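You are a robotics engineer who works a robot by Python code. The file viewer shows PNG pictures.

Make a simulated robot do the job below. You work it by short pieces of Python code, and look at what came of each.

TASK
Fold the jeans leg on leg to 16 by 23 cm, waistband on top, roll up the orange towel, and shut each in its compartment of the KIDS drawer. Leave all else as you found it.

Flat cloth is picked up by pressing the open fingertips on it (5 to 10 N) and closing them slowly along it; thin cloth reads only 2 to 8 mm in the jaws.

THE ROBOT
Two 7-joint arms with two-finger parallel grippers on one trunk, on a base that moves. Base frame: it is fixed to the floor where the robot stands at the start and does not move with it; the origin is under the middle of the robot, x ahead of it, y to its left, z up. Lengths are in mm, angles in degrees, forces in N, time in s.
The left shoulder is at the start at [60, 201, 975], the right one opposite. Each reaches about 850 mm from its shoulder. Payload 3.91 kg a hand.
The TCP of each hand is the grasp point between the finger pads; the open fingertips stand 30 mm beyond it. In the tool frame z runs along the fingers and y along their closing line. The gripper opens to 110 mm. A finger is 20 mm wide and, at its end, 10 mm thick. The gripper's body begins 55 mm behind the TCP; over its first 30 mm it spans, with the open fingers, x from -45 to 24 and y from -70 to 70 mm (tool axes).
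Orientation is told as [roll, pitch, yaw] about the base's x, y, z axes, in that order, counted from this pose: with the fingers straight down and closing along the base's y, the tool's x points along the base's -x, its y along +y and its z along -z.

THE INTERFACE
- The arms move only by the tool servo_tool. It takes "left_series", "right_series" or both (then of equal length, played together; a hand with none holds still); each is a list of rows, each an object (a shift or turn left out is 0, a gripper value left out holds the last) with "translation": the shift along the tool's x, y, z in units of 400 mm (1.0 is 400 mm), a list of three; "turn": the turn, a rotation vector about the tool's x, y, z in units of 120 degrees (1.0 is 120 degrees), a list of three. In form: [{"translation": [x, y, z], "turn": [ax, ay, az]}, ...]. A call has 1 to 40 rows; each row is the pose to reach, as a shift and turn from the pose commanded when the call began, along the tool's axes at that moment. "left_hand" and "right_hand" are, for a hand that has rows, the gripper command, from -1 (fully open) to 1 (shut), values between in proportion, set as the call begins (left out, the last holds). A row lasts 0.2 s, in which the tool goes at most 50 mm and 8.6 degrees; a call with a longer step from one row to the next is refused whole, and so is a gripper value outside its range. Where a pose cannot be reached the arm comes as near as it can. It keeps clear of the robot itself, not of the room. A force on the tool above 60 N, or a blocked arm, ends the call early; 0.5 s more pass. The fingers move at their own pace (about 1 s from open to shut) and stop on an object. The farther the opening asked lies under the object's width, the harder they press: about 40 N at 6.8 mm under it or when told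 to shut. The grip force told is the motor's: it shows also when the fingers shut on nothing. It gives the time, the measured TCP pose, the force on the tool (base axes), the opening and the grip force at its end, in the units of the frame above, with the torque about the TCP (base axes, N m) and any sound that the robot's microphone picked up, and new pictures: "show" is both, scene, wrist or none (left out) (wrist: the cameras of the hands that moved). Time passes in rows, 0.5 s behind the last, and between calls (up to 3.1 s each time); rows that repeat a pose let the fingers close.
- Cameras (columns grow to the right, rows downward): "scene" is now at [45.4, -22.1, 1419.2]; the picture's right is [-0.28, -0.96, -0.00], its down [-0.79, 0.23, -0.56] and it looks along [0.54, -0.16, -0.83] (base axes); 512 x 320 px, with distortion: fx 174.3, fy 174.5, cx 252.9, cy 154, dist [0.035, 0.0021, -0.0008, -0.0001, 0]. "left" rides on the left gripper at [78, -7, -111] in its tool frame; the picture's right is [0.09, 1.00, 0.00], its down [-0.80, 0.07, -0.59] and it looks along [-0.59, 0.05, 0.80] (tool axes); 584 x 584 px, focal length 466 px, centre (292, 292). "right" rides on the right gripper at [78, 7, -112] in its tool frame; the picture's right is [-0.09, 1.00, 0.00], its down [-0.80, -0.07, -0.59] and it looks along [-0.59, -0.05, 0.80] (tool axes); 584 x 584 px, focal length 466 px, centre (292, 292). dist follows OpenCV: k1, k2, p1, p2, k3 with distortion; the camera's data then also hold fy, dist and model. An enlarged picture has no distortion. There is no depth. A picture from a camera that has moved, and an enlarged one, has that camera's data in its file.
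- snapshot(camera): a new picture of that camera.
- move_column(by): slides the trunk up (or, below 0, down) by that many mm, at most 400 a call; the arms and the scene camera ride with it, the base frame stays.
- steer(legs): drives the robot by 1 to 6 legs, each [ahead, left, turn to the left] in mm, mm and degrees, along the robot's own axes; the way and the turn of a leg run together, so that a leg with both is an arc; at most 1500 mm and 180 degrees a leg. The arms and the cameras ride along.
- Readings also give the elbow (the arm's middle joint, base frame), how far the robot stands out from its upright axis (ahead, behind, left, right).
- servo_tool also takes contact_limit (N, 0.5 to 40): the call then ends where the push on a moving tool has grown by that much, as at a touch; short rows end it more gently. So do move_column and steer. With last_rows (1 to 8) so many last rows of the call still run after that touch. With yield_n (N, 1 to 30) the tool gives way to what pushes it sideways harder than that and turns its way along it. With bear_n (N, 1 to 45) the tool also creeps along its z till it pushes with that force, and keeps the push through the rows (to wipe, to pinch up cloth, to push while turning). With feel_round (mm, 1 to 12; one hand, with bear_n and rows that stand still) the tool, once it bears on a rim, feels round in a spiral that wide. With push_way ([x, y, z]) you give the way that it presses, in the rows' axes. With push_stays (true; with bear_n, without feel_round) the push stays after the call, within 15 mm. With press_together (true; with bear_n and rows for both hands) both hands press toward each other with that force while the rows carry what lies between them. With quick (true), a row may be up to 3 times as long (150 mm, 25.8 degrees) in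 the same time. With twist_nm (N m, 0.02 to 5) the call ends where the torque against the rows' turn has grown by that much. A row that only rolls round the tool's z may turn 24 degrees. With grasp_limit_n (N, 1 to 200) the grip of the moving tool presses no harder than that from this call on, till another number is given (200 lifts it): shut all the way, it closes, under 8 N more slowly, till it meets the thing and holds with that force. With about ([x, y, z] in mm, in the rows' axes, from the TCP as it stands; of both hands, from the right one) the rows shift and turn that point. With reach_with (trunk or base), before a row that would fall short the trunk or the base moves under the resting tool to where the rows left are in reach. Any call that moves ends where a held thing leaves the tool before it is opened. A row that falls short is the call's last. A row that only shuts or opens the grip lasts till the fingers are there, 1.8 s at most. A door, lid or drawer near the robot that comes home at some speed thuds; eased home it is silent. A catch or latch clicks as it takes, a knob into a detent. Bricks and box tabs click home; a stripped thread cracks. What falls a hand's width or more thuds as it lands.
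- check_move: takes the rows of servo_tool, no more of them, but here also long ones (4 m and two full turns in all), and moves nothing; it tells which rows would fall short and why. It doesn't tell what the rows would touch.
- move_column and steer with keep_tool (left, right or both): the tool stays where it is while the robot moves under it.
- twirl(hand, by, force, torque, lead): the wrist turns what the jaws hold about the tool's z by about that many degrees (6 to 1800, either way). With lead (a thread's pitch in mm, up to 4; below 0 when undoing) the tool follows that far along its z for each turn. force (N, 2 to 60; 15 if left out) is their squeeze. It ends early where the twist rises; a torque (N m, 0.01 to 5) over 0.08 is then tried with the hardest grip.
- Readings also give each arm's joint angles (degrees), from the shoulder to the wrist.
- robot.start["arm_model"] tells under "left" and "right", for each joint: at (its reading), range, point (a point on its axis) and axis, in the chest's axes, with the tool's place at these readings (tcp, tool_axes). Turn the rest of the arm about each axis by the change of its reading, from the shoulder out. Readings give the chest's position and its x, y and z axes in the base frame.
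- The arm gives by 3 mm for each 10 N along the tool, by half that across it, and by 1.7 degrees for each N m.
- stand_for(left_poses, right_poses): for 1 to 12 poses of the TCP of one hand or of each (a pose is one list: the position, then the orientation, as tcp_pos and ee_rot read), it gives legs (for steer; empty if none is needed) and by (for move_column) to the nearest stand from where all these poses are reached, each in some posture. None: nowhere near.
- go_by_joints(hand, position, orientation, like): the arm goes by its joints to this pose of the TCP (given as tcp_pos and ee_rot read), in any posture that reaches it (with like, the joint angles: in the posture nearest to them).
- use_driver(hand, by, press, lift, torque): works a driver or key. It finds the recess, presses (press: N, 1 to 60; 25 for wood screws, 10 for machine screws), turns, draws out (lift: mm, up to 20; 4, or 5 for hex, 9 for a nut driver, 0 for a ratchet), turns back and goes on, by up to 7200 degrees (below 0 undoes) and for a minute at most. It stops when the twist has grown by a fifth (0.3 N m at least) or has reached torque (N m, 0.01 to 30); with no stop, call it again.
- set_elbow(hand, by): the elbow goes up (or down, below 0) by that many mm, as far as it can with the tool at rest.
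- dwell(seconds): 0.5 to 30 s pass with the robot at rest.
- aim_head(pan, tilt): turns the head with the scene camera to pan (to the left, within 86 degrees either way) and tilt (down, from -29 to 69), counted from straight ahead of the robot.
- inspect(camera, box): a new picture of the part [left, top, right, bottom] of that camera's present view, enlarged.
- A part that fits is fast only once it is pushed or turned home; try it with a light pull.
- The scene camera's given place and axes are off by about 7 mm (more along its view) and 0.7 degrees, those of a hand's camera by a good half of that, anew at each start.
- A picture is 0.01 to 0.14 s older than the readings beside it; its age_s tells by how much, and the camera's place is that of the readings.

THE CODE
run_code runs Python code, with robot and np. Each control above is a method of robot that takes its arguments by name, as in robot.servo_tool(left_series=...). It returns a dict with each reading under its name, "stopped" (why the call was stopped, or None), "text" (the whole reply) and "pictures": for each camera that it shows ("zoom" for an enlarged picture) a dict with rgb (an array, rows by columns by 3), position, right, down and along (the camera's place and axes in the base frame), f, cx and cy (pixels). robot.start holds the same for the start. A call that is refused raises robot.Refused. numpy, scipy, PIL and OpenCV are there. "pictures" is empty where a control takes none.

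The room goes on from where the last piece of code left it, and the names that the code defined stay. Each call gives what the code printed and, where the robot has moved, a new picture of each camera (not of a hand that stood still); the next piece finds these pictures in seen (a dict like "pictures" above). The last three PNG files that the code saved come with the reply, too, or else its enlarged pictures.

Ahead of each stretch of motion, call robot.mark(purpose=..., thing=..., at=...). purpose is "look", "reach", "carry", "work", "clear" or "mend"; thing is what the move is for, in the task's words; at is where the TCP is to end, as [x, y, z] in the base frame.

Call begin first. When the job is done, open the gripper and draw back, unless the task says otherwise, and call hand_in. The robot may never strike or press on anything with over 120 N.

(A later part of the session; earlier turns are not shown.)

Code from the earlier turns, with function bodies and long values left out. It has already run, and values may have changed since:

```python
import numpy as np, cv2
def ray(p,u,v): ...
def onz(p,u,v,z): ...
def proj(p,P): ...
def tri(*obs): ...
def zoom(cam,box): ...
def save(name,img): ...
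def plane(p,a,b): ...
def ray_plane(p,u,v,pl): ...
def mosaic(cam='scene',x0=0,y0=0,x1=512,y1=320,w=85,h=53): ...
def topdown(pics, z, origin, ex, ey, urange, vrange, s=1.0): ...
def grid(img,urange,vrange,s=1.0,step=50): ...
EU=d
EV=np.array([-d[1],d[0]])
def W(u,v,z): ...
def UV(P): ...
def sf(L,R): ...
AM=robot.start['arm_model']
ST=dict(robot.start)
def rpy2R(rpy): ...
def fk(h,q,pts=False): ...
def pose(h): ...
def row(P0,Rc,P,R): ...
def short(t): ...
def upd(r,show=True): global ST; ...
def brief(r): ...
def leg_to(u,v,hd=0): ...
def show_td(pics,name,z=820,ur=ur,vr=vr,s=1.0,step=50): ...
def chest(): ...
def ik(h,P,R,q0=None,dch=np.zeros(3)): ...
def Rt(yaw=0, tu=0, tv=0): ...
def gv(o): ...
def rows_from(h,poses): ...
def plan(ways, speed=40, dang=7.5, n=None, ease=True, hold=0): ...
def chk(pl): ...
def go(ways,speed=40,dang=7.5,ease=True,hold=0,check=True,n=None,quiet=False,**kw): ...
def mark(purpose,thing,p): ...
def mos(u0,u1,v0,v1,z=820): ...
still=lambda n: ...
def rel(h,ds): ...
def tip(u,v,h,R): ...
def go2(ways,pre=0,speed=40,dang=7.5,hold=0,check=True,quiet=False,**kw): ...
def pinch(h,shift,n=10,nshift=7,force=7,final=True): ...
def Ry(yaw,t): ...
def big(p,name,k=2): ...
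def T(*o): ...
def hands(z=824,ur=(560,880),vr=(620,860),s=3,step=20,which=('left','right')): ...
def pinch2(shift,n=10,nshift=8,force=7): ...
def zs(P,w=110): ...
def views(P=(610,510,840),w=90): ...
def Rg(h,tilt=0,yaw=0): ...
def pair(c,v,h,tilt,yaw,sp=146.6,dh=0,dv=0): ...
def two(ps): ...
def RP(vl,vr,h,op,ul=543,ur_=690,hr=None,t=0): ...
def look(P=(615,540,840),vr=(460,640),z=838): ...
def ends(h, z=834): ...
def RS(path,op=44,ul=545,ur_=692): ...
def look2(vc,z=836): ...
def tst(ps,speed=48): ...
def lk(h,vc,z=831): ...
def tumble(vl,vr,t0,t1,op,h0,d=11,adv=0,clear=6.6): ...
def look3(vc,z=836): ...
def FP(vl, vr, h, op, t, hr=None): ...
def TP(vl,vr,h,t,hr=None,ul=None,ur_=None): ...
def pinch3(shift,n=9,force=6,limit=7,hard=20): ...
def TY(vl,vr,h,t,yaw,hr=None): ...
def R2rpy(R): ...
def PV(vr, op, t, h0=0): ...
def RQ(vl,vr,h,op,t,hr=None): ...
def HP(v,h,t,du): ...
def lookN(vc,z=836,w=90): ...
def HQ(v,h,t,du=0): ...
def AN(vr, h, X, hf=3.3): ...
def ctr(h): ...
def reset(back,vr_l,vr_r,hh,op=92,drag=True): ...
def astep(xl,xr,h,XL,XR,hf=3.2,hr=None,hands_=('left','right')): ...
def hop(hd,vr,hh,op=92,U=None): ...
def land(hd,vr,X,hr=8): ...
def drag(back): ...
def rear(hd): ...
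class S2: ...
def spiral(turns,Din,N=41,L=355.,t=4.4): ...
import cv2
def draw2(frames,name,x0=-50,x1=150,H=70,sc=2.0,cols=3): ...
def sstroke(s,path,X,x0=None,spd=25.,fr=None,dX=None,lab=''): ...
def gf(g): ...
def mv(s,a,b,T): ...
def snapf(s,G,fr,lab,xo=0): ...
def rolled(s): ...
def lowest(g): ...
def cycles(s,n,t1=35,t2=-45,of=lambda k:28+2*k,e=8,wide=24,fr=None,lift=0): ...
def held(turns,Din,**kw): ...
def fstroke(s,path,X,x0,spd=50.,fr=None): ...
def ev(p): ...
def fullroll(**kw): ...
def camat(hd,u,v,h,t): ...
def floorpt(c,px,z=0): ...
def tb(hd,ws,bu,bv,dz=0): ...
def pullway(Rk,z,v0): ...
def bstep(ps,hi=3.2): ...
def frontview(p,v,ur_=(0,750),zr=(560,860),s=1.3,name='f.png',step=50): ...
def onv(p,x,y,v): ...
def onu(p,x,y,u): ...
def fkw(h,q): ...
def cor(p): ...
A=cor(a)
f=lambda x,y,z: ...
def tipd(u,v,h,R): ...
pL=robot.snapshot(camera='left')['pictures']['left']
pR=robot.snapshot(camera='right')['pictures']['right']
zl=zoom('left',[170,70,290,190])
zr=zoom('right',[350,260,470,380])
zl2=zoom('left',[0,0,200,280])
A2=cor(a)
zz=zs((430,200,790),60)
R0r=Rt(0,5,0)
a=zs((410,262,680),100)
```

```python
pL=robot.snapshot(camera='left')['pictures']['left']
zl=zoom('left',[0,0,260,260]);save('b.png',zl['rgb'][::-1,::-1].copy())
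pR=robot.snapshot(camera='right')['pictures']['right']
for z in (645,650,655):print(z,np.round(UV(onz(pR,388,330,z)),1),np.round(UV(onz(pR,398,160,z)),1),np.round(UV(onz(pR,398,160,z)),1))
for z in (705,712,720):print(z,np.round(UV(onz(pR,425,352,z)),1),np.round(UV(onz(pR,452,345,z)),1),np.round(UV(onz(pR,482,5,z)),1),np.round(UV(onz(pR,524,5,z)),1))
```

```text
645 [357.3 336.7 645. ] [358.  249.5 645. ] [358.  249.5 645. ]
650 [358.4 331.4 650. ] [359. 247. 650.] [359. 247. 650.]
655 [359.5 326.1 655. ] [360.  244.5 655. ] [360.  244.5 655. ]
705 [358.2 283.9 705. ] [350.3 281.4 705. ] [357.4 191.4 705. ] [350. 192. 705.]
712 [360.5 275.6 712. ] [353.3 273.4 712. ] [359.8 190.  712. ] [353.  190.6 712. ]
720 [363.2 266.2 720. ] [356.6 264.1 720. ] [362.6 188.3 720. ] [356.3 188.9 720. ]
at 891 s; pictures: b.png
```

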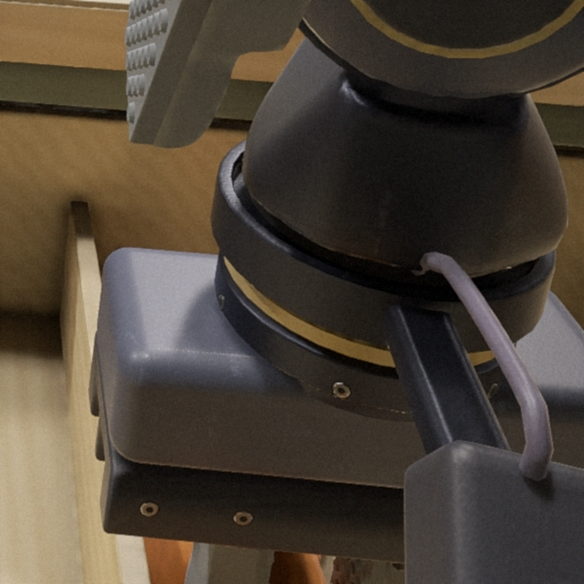

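```python
R1r=Rt(0,5,24)
mark('carry','orange towel',(396,260,688))
r=go({'right':[tipd(392,263,14,Rt(0,5,10)),tipd(384.5,263,13,R1r)]},speed=8,dang=5,contact_limit=7)
a=zs((400,262,680),100);big(a,'a.png')
print(UV(np.array(ST['right_elbow'],float)))
```

```text
rows 6 every row is in reach
t=892.8 stopped=stopped in row 6 (right hand): the force on the tool changed by as much as was asked; the commanded pose now lies on the row's line, as far along as the tool got
 L uvz=[298.6 157.1 900.2] rpy=[ -0.1 -41.4   0.4] F=[-0.1 -0.1  0.1] M=[0.0, 0.01, 0.0] open=56.3 grip=0.1 q=[ 50  22 -17 147 -58 -43 -10]
 R uvz=[398.  260.1 690.3] rpy=[23.5 -4.3 -2.2] F=[-0.1 -0.2  0.4] M=[-0.11, -0.06, -0.01] open=22.0 grip=3.7 q=[-40  98   6  68 -37  10  75]
 base uv=[ 666.9 -116.6] hd=-0.1 chest z=1105
 >> stopped in row 6 (right hand): the force on the tool changed by as much as was asked; the commanded pose now lies on the row's line, as far along as the tool got
[ 651.4  201.8 1137. ]
at 893 s; pictures: scene, right, a.png
```

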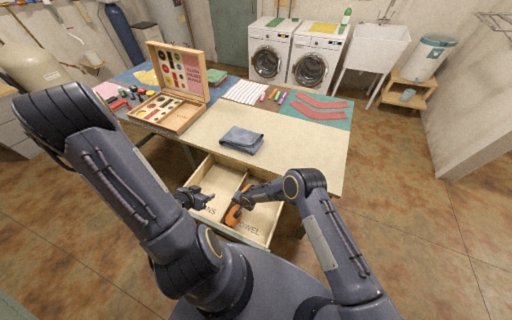

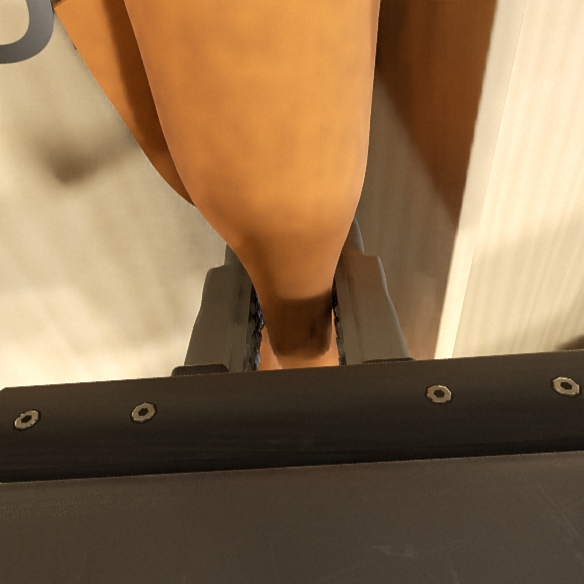

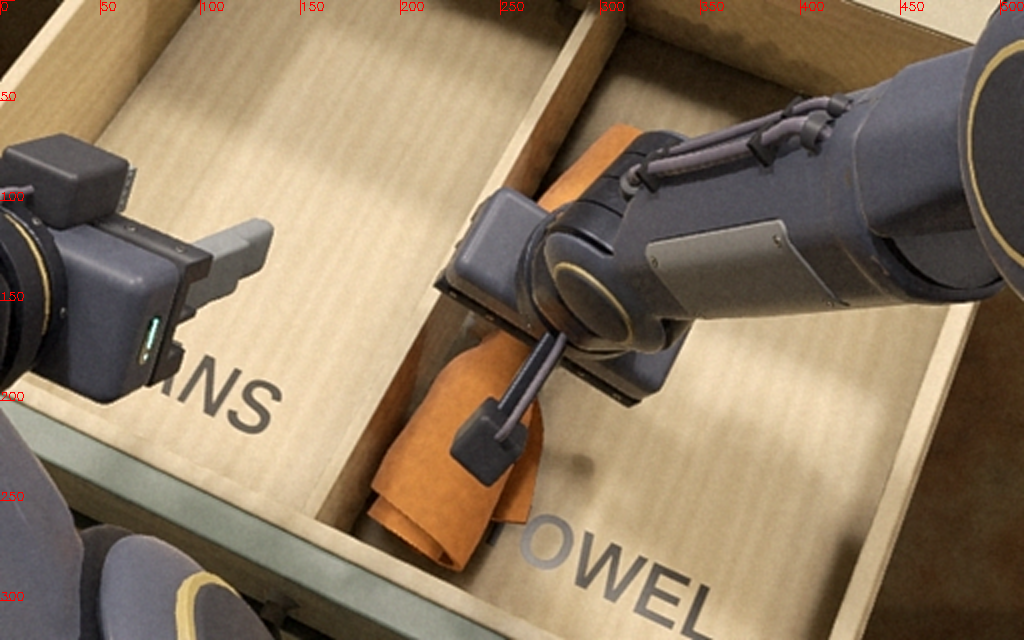

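```python
t=UV(np.array(ST['right_tcp_pos']));Rr=pose('right')[1]
mark('clear','orange towel',(t[0]+70,t[1]-10,t[2]+130))
go({'right':[(t[0]+2.5,t[1],t[2]+3,Rr)]},n=1,ease=False,check=False,quiet=True,hold=1,right_hand=gv(32),grasp_limit_n=200);print(ST['right_opening'],ST['right_wrist_force'])
go({'right':[(t[0]+10,t[1],t[2]+9,Rr)]},n=1,ease=False,check=False,quiet=True,hold=1,right_hand=gv(46));print(ST['right_opening'],ST['right_wrist_force'])
r=go({'right':[(t[0]+24,t[1]-2,t[2]+36,Rr),(t[0]+42,t[1]-4,t[2]+72,Rt(0,5,20)),(t[0]+70,t[1]-10,t[2]+130,Rt(0,3,8))]},speed=18,check=False,right_hand=gv(56))
a=zs((410,262,680),100);big(a,'a.png')
```

```text
31.9 [-0.4, -0.1, 0.5]
46.1 [-0.4, 0.3, 0.6]
t=896.7 stopped=None
 L uvz=[298.6 157.1 900.1] rpy=[ -0.1 -41.4   0.4] F=[-0.3  0.1 -0.1] M=[-0.01, 0.0, -0.01] open=56.3 grip=0.0 q=[ 50  22 -17 147 -58 -43 -10]
 R uvz=[467.8 250.8 821.2] rpy=[ 8.2 -2.6 -0.5] F=[-0.  -0.3  0.2] M=[0.0, -0.05, -0.01] open=56.0 grip=0.0 q=[-43  75   6  85 -32  31  74]
 base uv=[ 667.  -116.7] hd=-0.1 chest z=1105
at 897 s; pictures: scene, right, a.png
```

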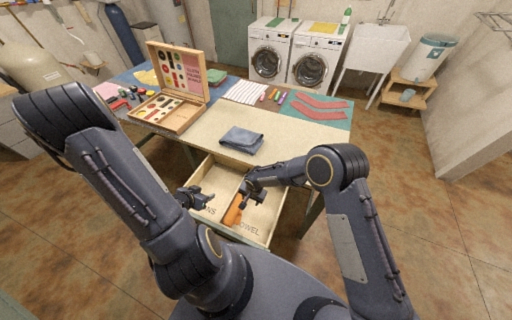

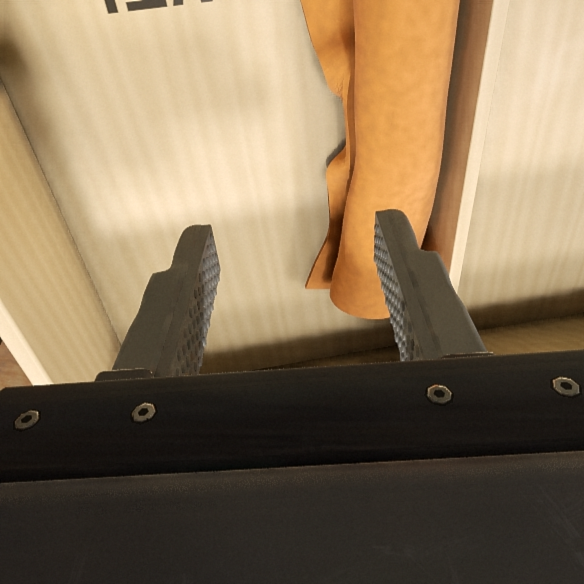

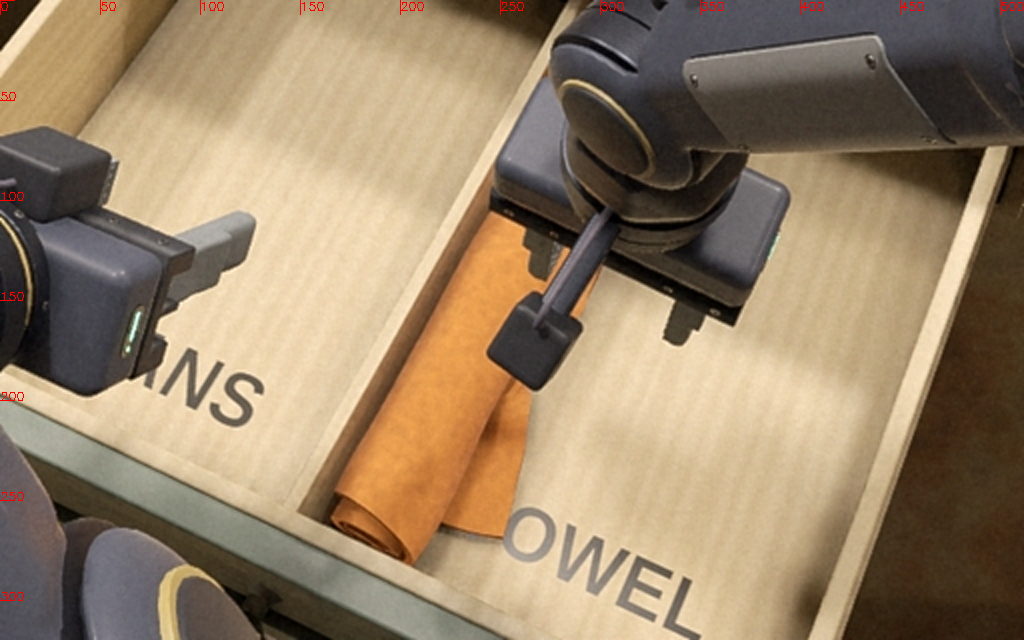

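```python
pR=robot.snapshot(camera='right')['pictures']['right']
zr=zoom('right',[230,0,510,340]);big(zr,'b.png')
def tdv(pics,name,z,ur_,vr_,s,step=20):
    save(name,grid(topdown(pics,z,(0,0),EU,EV,ur_,vr_,s),ur_,vr_,s,step))
A2=cor(a)
i1=grid(topdown([pR],672,(0,0),EU,EV,(330,490),(110,480),2.4),(330,490),(110,480),2.4,20)
i2=grid(topdown([pR],653,(0,0),EU,EV,(330,490),(110,480),2.4),(330,490),(110,480),2.4,20)
i3=grid(topdown([A2],660,(0,0),EU,EV,(330,490),(110,480),2.4),(330,490),(110,480),2.4,20)
save('td1.png',np.hstack([i1,i2,i3]))
```

```text
at 897 s; pictures: b.png, td1.png
```

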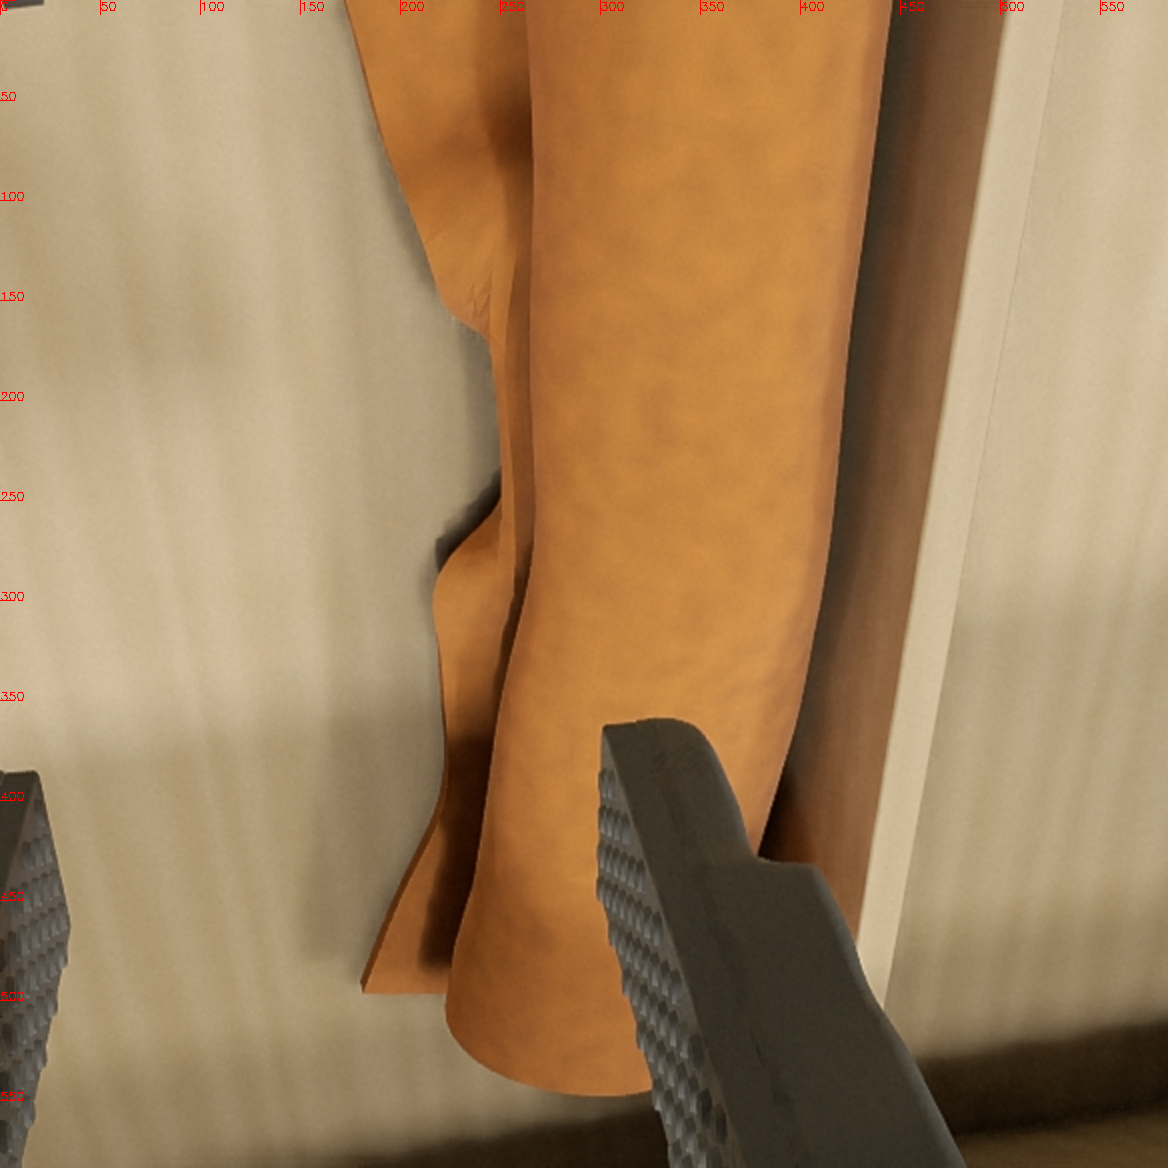

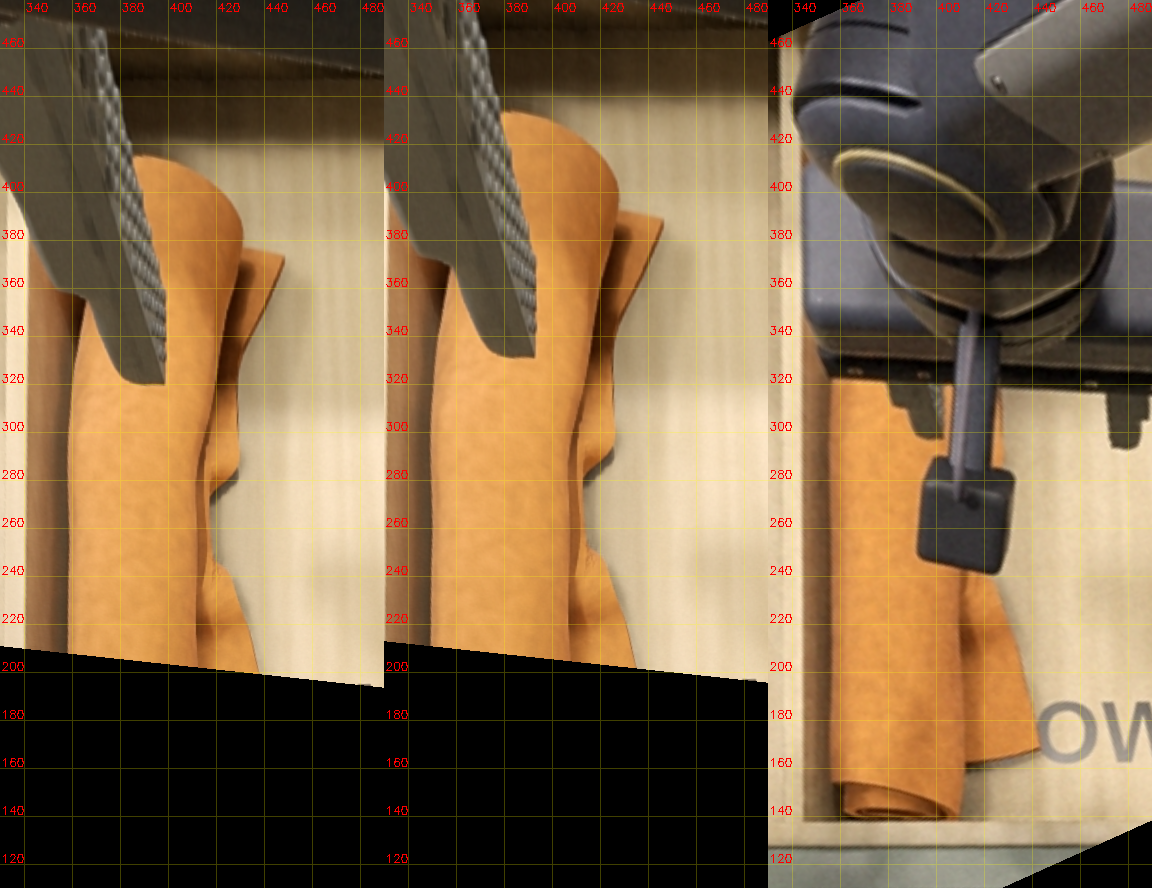

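```python
mark('reach','orange towel',(450,262,765))
r=go({'right':[(450,262,765,Rt(90,0,12))]},speed=30,dang=8.2,right_hand=gv(90))
zr=zoom('right',[120,0,470,350]);big(zr,'b.png')
```

```text
rows 12 every row is in reach
t=899.5 stopped=None
 L uvz=[298.6 157.1 900.2] rpy=[ -0.1 -41.4   0.4] F=[ 0.1 -0.1 -0.2] M=[0.03, -0.02, 0.02] open=56.3 grip=0.1 q=[ 50  23 -18 147 -58 -43 -10]
 R uvz=[450.  262.3 764.6] rpy=[ -0.3 -12.   90.1] F=[ 0.1 -0.3  0.6] M=[-0.01, -0.04, -0.01] open=89.9 grip=0.1 q=[-28  87  23  77 -60  36  -5]
 base uv=[ 667.  -116.7] hd=-0.1 chest z=1106
at 899 s; pictures: scene, right, b.png
```

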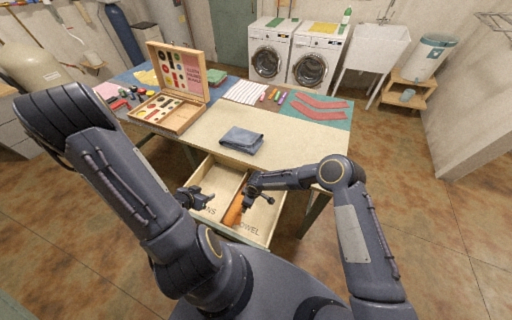

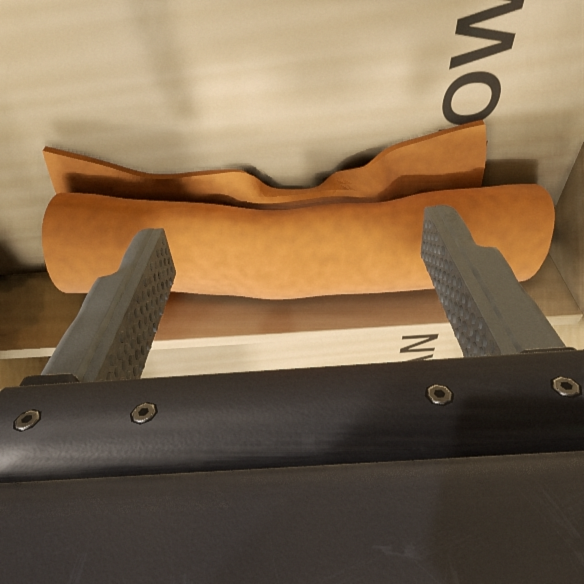

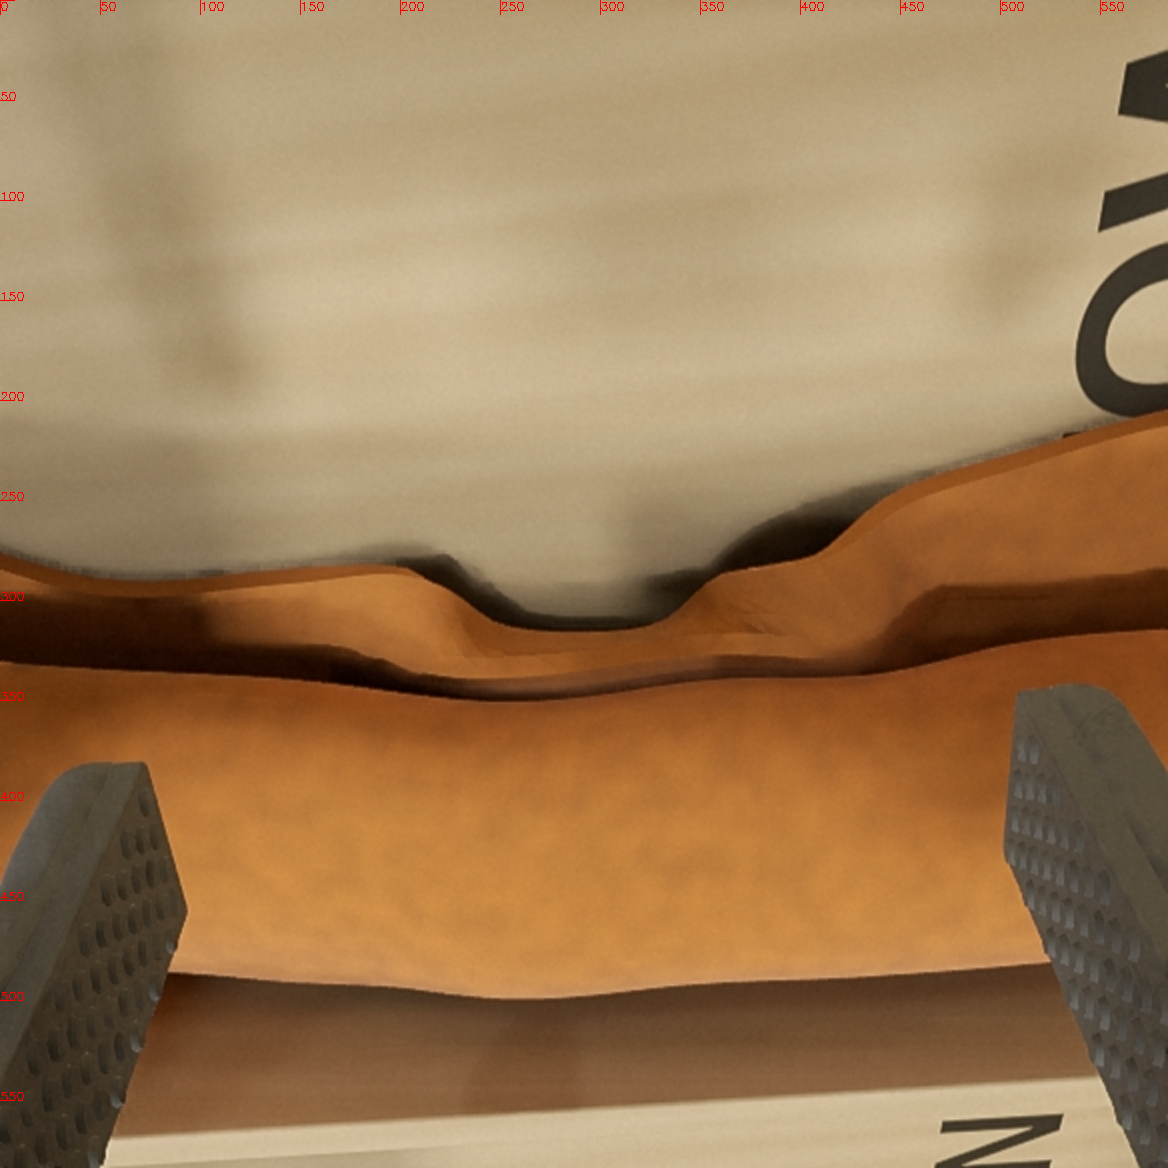

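```python
fr=[]
for mm,mw,B in ((0.3,0.3,4000),(0.5,0.5,4000),(0.7,0.7,4000),(0.5,0.5,2800)):
    for n in np.arange(3.4,2.5,-0.02):
        x=spiral(n,13,t=5.0)
        if x[-1,0]>=52:break
    s=S2(x,B=B,mf=mw,mc=0.7,mm=mm,kf=60);x0=s.x[:,0].min()-2.15-2;wall=[(np.array([x0,-5.]),0.,-1)];s.rest(1.2,wall)
    def sn(l):
        i=s.info();fr.append((s.x.copy(),wall,f"mu{mm} {l} n{i['turn']} w{i['front']-i['rear']:.0f} H{i['H']:.0f} hem{s.x[-1,0]-x0:.0f}",x0))
    sn('0')
    for k in (1,2):
        s.fix=(np.arange(s.N-2,s.N),np.array([-22.,0]));s.rest(0.5,wall);sn(str(11*k))
    s.fix=None;s.rest(1,wall);sn('free')
draw2(fr,'s.png',x0=-12,x1=100,H=62,sc=2.4,cols=4)
```

```text
at 899 s; pictures: s.png
```

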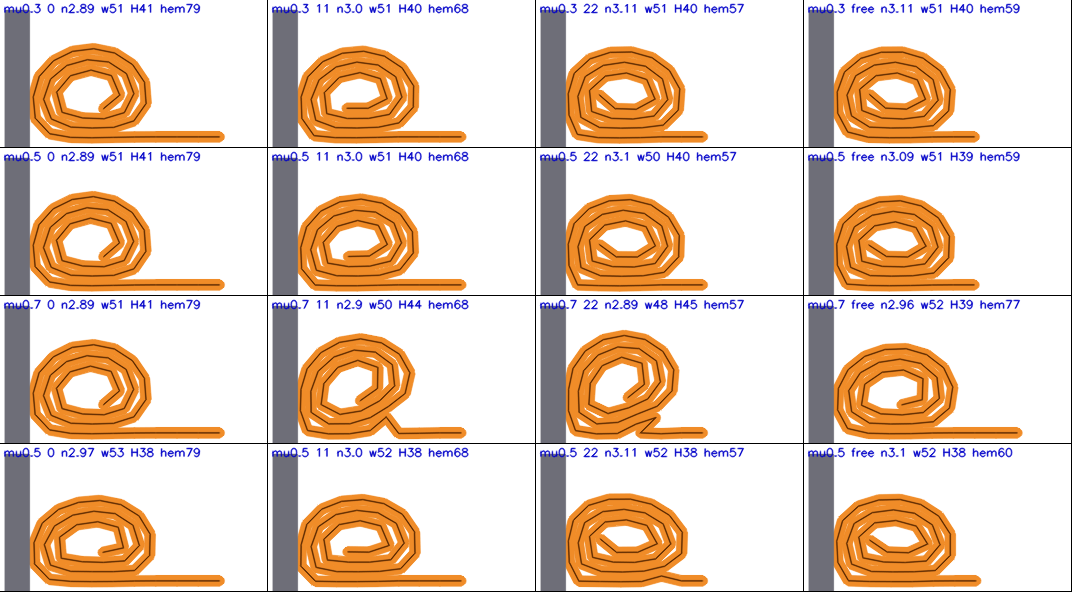

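```python
pR=robot.snapshot(camera='right')['pictures']['right']
i1=grid(topdown([pR],673,(0,0),EU,EV,(340,480),(110,430),2.8),(340,480),(110,430),2.8,20)
i2=grid(topdown([pR],654,(0,0),EU,EV,(340,480),(110,430),2.8),(340,480),(110,430),2.8,20)
save('td1.png',np.hstack([i1,i2]))
for px in ((484,122),(440,133),(385,147),(46,147),(100,163),(150,175),(200,173)):print(px,np.round(UV(onz(pR,*px,654))))
```

```text
(484, 122) [432. 171. 654.]
(440, 133) [428. 191. 654.]
(385, 147) [423. 217. 654.]
(46, 147) [439. 380. 654.]
(100, 163) [428. 358. 654.]
(150, 175) [419. 336. 654.]
(200, 173) [417. 310. 654.]
at 899 s; pictures: td1.png
```

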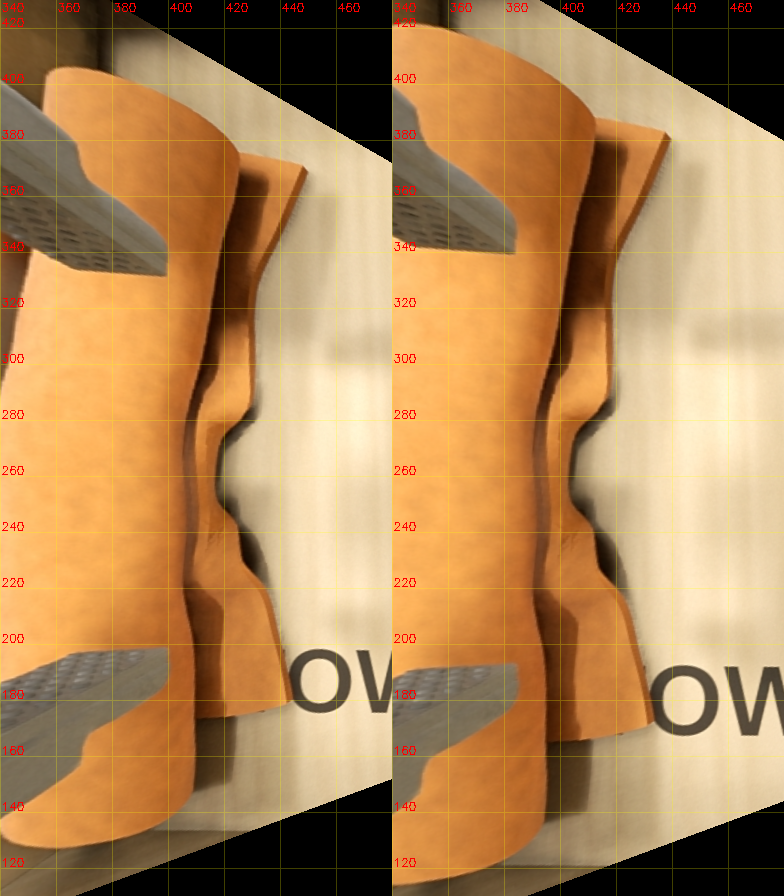

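```python
mark('clear','orange towel',(740,250,960))
r=go({'right':[(500,258,850,Rt(88,2,12)),(740,250,960,Rt(60,5,8))]},speed=44,dang=8,quiet=True)
zl=zoom('left',[180,240,400,360]);save('b.png',zl['rgb'][::-1,::-1].copy())
a=zs((282,558,840),70);big(a,'a.png');AJ=cor(a)
save('td1.png',grid(topdown([AJ],842,(0,0),EU,EV,(130,440),(420,690),3),(130,440),(420,690),3,20))
```

```text
rows 10 every row is in reach
at 902 s; pictures: scene, right, b.png, a.png, td1.png
```

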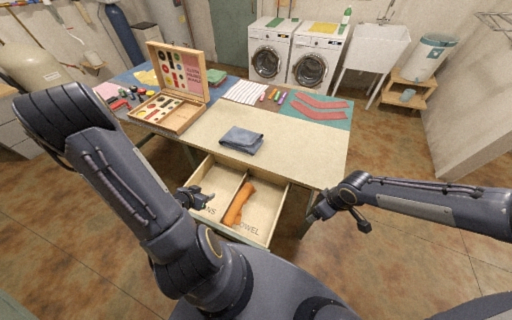

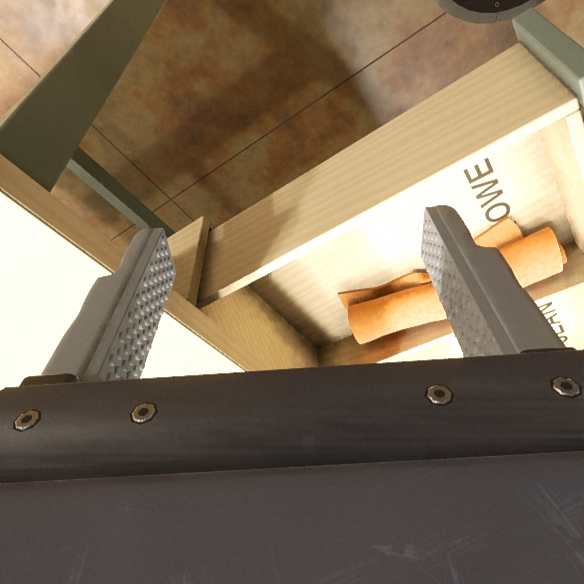

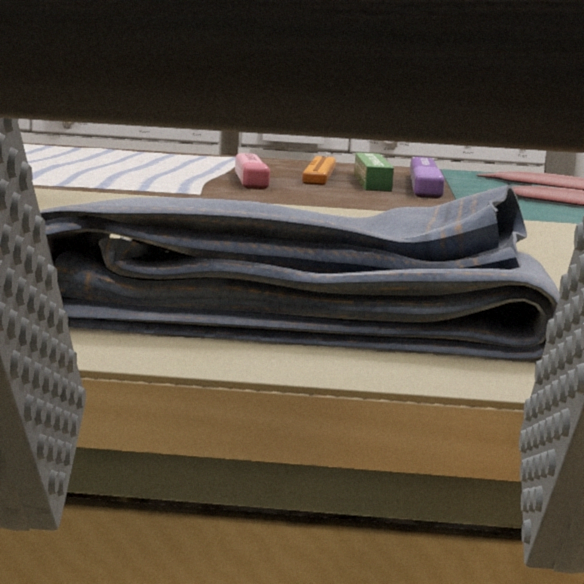

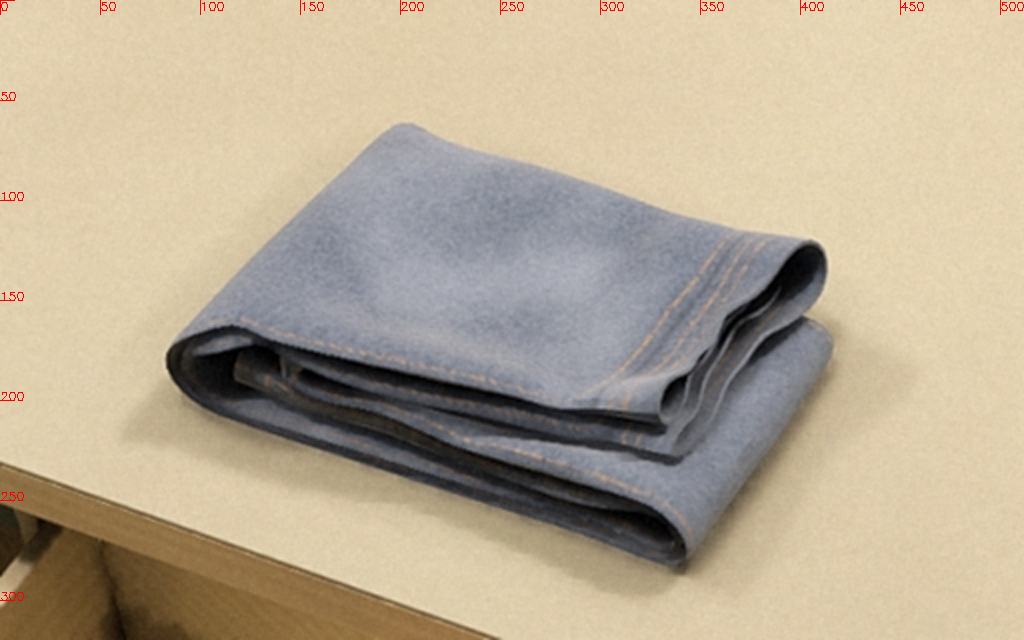

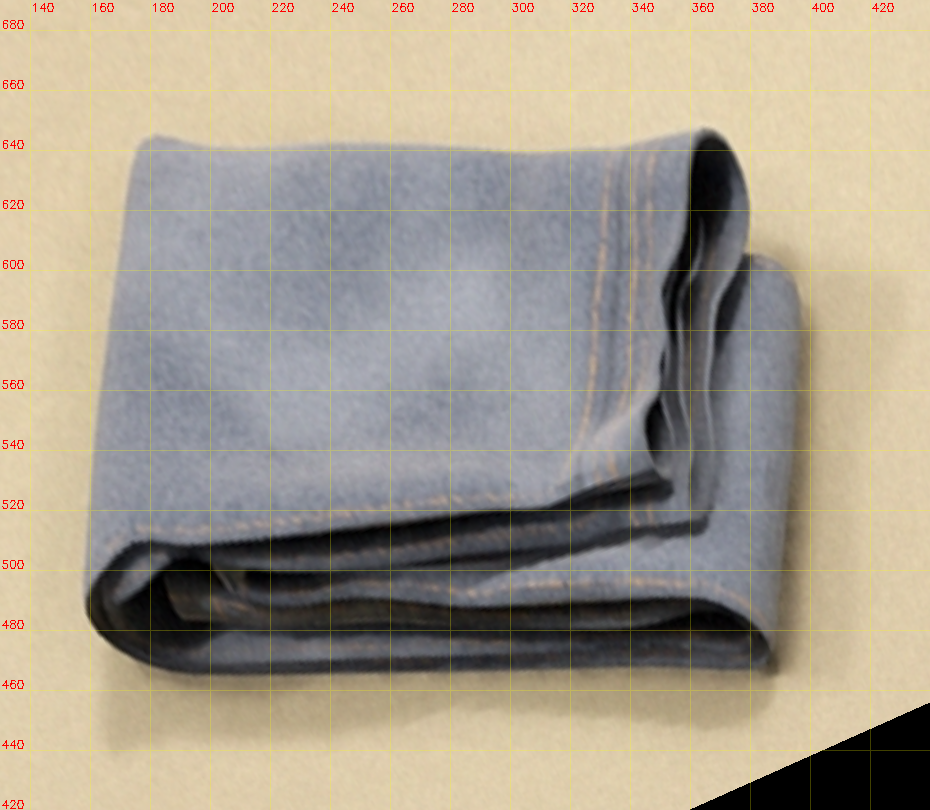

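```python
import inspect as _i
ps=robot.snapshot(camera='scene')['pictures']['scene']
big(ps,'a.png',2)
pz=zs((280,550,850),130)
save('b.png',pz['rgb'])
tdv([cor(pz)],'c.png',855,(120,460),(400,700),3.0,20)
print(pz['rgb'].shape)
for h in ('left','right'):
    P,R=pose(h);print(h,UV(P).round(1),ST[h+'_joint angles'])
```

```text
(320, 512, 3)
left [299.  157.2 900.2] [50.3, 22.5, -17.4, 146.6, -58.2, -43.1, -9.6]
right [739.9 249.6 960.8] [-0.1, 31.0, 25.5, 123.5, -46.0, 37.3, 1.2]
at 902 s; pictures: a.png, b.png, c.png
```

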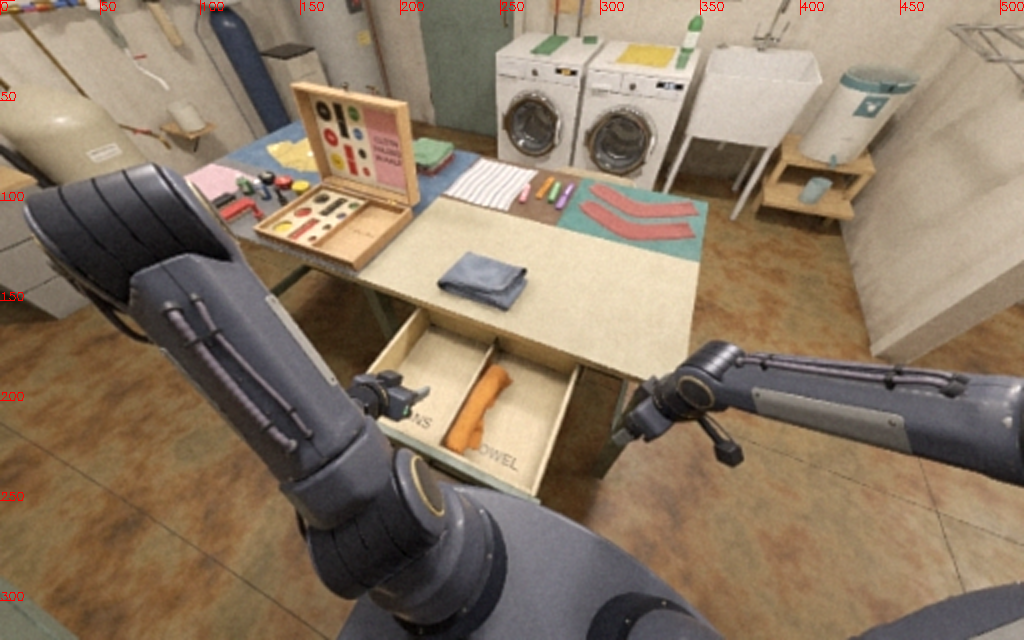

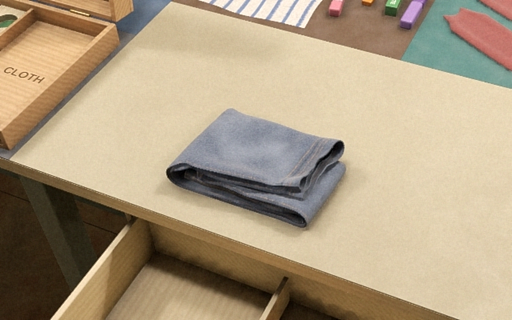

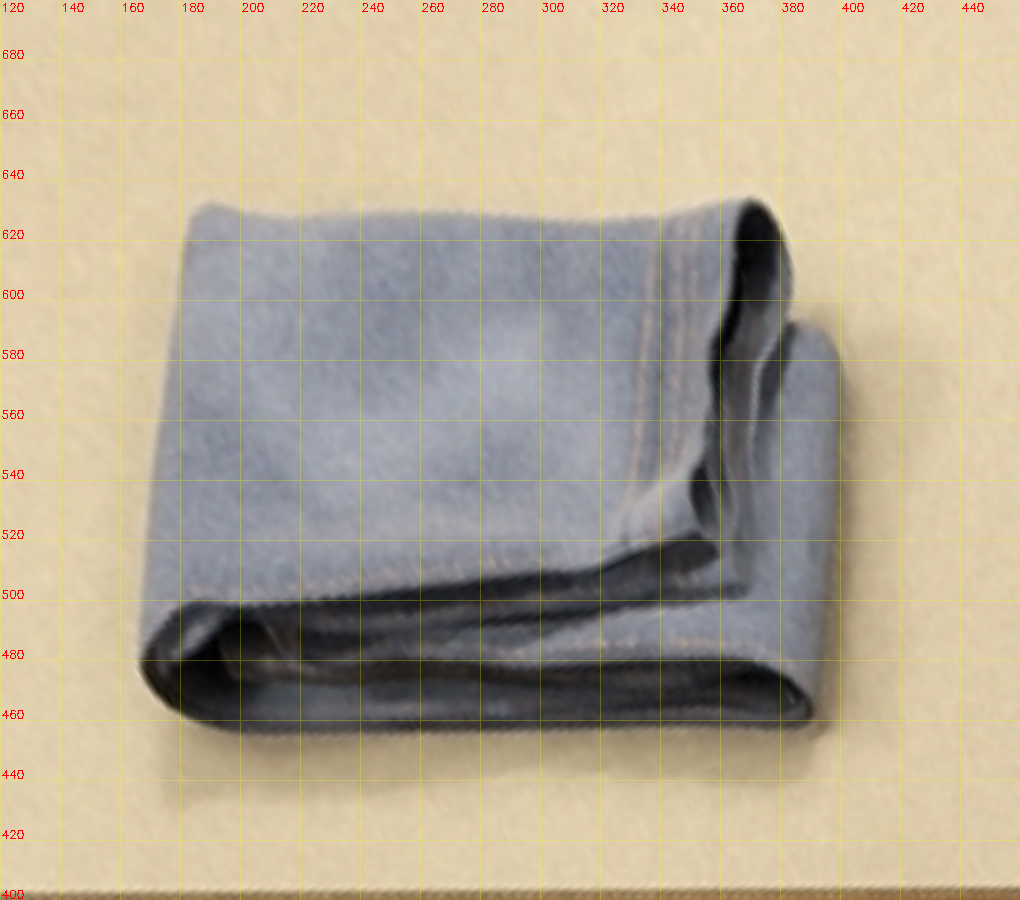

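```python
print(np.array(AM['left']['range']))
q=np.array([18,56,5,53,-25,62,-7.])
seq=[('hover',tip(283,548,75,Rt(0,4))),('press',tip(283,548,22,Rt(0,4))),('mid',tip(262,520,22,Rt(-45,2))),('end',tip(236,472,22,Rt(-90,0))),('up',tip(236,465,80,Rt(-90,5))),
('back',tip(236,380,85,Rg('left',35))),('pre',tip(236,340,35,Rg('left',60))),('grip',tip(236,415,5,Rg('left',62))),('lift1',tip(236,430,100,Rg('left',45))),('lift2',tip(236,400,200,Rg('left',30))),
('low1',tipd(232,375,180,Rg('left',30))),('low2',tipd(232,245,32,Rg('left',30))),('out',tipd(232,200,170,Rg('left',35)))]
for n,w in seq:
    q,e=ik('left',W(*w[:3]),w[3],q);print(n,np.round(w[:3]),q.round(0),round(e,1))
q0=np.array(ST['left_joint angles']);q1,_=ik('left',W(*seq[0][1][:3]),seq[0][1][3],[18,56,5,53,-25,62,-7.])
for t in np.linspace(0,1,9):
    p,R=fkw('left',q0+(q1-q0)*t);z=UV(R[:,2]);print(round(t,2),p.round(0),'tips',(p+30*z).round(0),z.round(2))
pa=zs((740,200,1020),120);save('a.png',cv2.resize(pa['rgb'],None,fx=2,fy=2))
pb=zs((298,130,930),80);save('b.png',cv2.resize(pb['rgb'],None,fx=2,fy=2))
```

```text
[[-129.  129.]
 [ -84.  118.]
 [-147.  147.]
 [   2.  152.]
 [-164.  164.]
 [-115.  115.]
 [-172.  172.]]
hover [283. 546. 925.] [ 17.  64.   5.  38. -24.  70.  -9.] 0.0
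press [283. 546. 872.] [ 18.  69.   5.  38. -25.  66.  -9.] 0.0
mid [262. 519. 872.] [ 23.  65.  11.  44. -32.  66. -53.] 0.0
end [236. 472. 872.] [ 31.  59.  18.  55. -39.  64. -96.] 0.0
up [236. 462. 930.] [ 33.  50.  20.  64. -38.  61. -95.] 0.0
back [236. 363. 930.] [ 53.  29.  21. 109. -39.   5. -96.] 0.0
pre [236. 314. 870.] [  70.   44.   20.  120.  -49.  -40. -108.] 0.0
grip [236. 389. 839.] [  62.   54.   20.  107.  -43.  -38. -110.] 0.0
lift1 [236. 409. 941.] [  51.   33.   22.  106.  -34.   -4. -101.] 0.0
lift2 [ 236.  385. 1046.] [  50.   19.   29.   98.  -24.   31. -104.] 0.0
low1 [232. 360. 854.] [  44.   39.    9.  105.  -28.    1. -107.] 0.0
low2 [232. 230. 706.] [  59.   58.    1.  111.  -36.  -26. -117.] 0.0
out [232. 183. 843.] [  72.   32.   10.  130.  -56.  -23. -103.] 0.0
0.0 [299. 156. 901.] tips [299. 176. 878.] [-0.   0.7 -0.8]
0.12 [242. 192. 865.] tips [241. 208. 840.] [-0.1  0.6 -0.8]
0.25 [195. 241. 845.] tips [192. 255. 819.] [-0.1  0.5 -0.9]
0.38 [164. 300. 839.] tips [159. 312. 811.] [-0.2  0.4 -0.9]
0.5 [153. 363. 843.] tips [147. 372. 815.] [-0.2  0.3 -0.9]
0.62 [162. 423. 855.] tips [156. 430. 827.] [-0.2  0.2 -0.9]
0.75 [189. 475. 874.] tips [184. 481. 845.] [-0.2  0.2 -1. ]
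0.88 [231. 517. 897.] tips [228. 521. 868.] [-0.1  0.1 -1. ]
1.0 [283. 546. 925.] tips [283. 548. 895.] [ 0.   0.1 -1. ]
at 902 s; pictures: a.png, b.png
```

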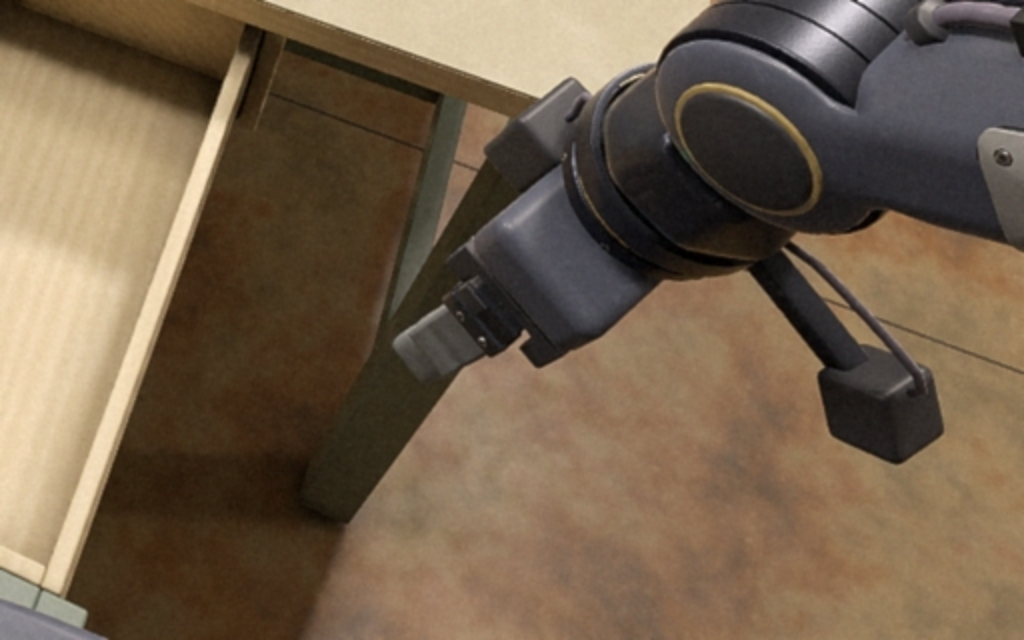

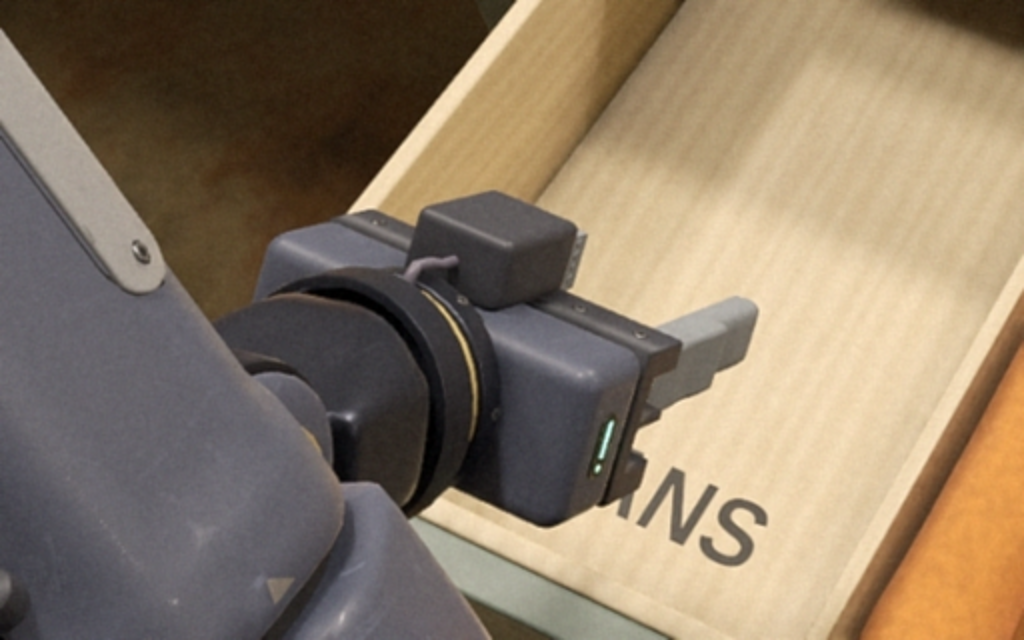

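```python
for via in [(285,370,965,Rt(0,20)),(285,400,960,Rt(0,18))]:
    q1,e=ik('left',W(*via[:3]),via[3],[40,30,5,105,-35,20,-7.]);print(q1.round(0),e)
    for t in np.linspace(0,1,7):
        p,R=fkw('left',q0+(q1-q0)*t);z=UV(R[:,2]);print(round(t,2),p.round(0),'tips',(p+30*z).round(0),z.round(2))
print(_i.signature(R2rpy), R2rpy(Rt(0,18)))
```

```text
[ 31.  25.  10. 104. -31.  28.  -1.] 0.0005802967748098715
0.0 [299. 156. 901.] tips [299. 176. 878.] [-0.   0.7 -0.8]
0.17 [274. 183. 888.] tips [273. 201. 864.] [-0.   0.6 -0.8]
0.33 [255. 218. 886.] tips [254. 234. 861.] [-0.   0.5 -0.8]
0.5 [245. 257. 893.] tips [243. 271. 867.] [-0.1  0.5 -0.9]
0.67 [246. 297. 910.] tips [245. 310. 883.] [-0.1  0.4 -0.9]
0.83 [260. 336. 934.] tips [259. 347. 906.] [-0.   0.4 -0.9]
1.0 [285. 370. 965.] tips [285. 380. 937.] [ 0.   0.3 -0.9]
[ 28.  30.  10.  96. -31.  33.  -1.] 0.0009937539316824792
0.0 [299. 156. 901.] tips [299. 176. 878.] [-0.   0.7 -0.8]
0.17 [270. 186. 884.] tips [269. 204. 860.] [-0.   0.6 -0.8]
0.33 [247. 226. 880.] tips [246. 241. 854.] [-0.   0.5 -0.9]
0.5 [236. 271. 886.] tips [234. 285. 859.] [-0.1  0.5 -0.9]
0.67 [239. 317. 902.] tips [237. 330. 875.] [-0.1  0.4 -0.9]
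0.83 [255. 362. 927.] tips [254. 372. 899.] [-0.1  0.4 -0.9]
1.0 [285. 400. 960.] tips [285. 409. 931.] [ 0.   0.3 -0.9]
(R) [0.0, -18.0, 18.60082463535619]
at 902 s; pictures: none, as the robot has not moved
```

```python
hov=tip(283,548,72,Rt(0,4))
mark('reach','jeans',hov)
r=upd(robot.go_by_joints(hand='left',position=[float(x) for x in W(285,400,960)],orientation=[float(x) for x in R2rpy(Rt(0,18))],like=[28,30,10,96,-31,33,-1]))
print(ST['left_joint angles'])
if r['stopped'] is None:
    r=go({'left':[hov]},speed=40,left_hand=gv(100),show='wrist')
    print(ST['left_joint angles'])
    pw1=r['pictures']['left']
    tdv([pw1],'c.png',855,(150,420),(430,680),3.0,20)
```

```text
t=904.4 stopped=None
 L uvz=[285.5 399.5 959.7] rpy=[ -0.2 -17.9   0.2] F=[-0.2  0.3 -0.2] M=[-0.02, 0.03, 0.0] open=56.3 grip=0.1 q=[ 28  30  10  97 -31  33  -1]
 R uvz=[739.7 249.6 960.9] rpy=[-0.3 -9.4 59.8] F=[ 0.1 -0.8  0.2] M=[0.03, -0.09, -0.02] open=89.9 grip=0.1 q=[  0  31  26 124 -46  37   1]
 base uv=[ 667.  -116.7] hd=-0.1 chest z=1105
[28.5, 29.9, 10.0, 96.7, -30.7, 32.9, -1.0]
rows 5 every row is in reach
t=906.0 stopped=None
 L uvz=[283.  546.5 922.6] rpy=[ 0.3 -3.9 -0.1] F=[-0.2 -0.2 -0.1] M=[0.01, -0.03, 0.01] open=100.0 grip=0.1 q=[ 18  64   9  39 -28  70  -8]
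 R uvz=[739.8 249.4 961. ] rpy=[-0.3 -9.4 59.8] F=[ 0.1 -0.6  0.1] M=[0.02, -0.07, -0.01] open=89.9 grip=0.0 q=[  0  31  26 124 -46  37   2]
 base uv=[ 667.  -116.7] hd=-0.1 chest z=1105
[18.3, 63.8, 9.0, 38.6, -28.3, 70.4, -7.8]
at 906 s; pictures: scene, left, c.png
```

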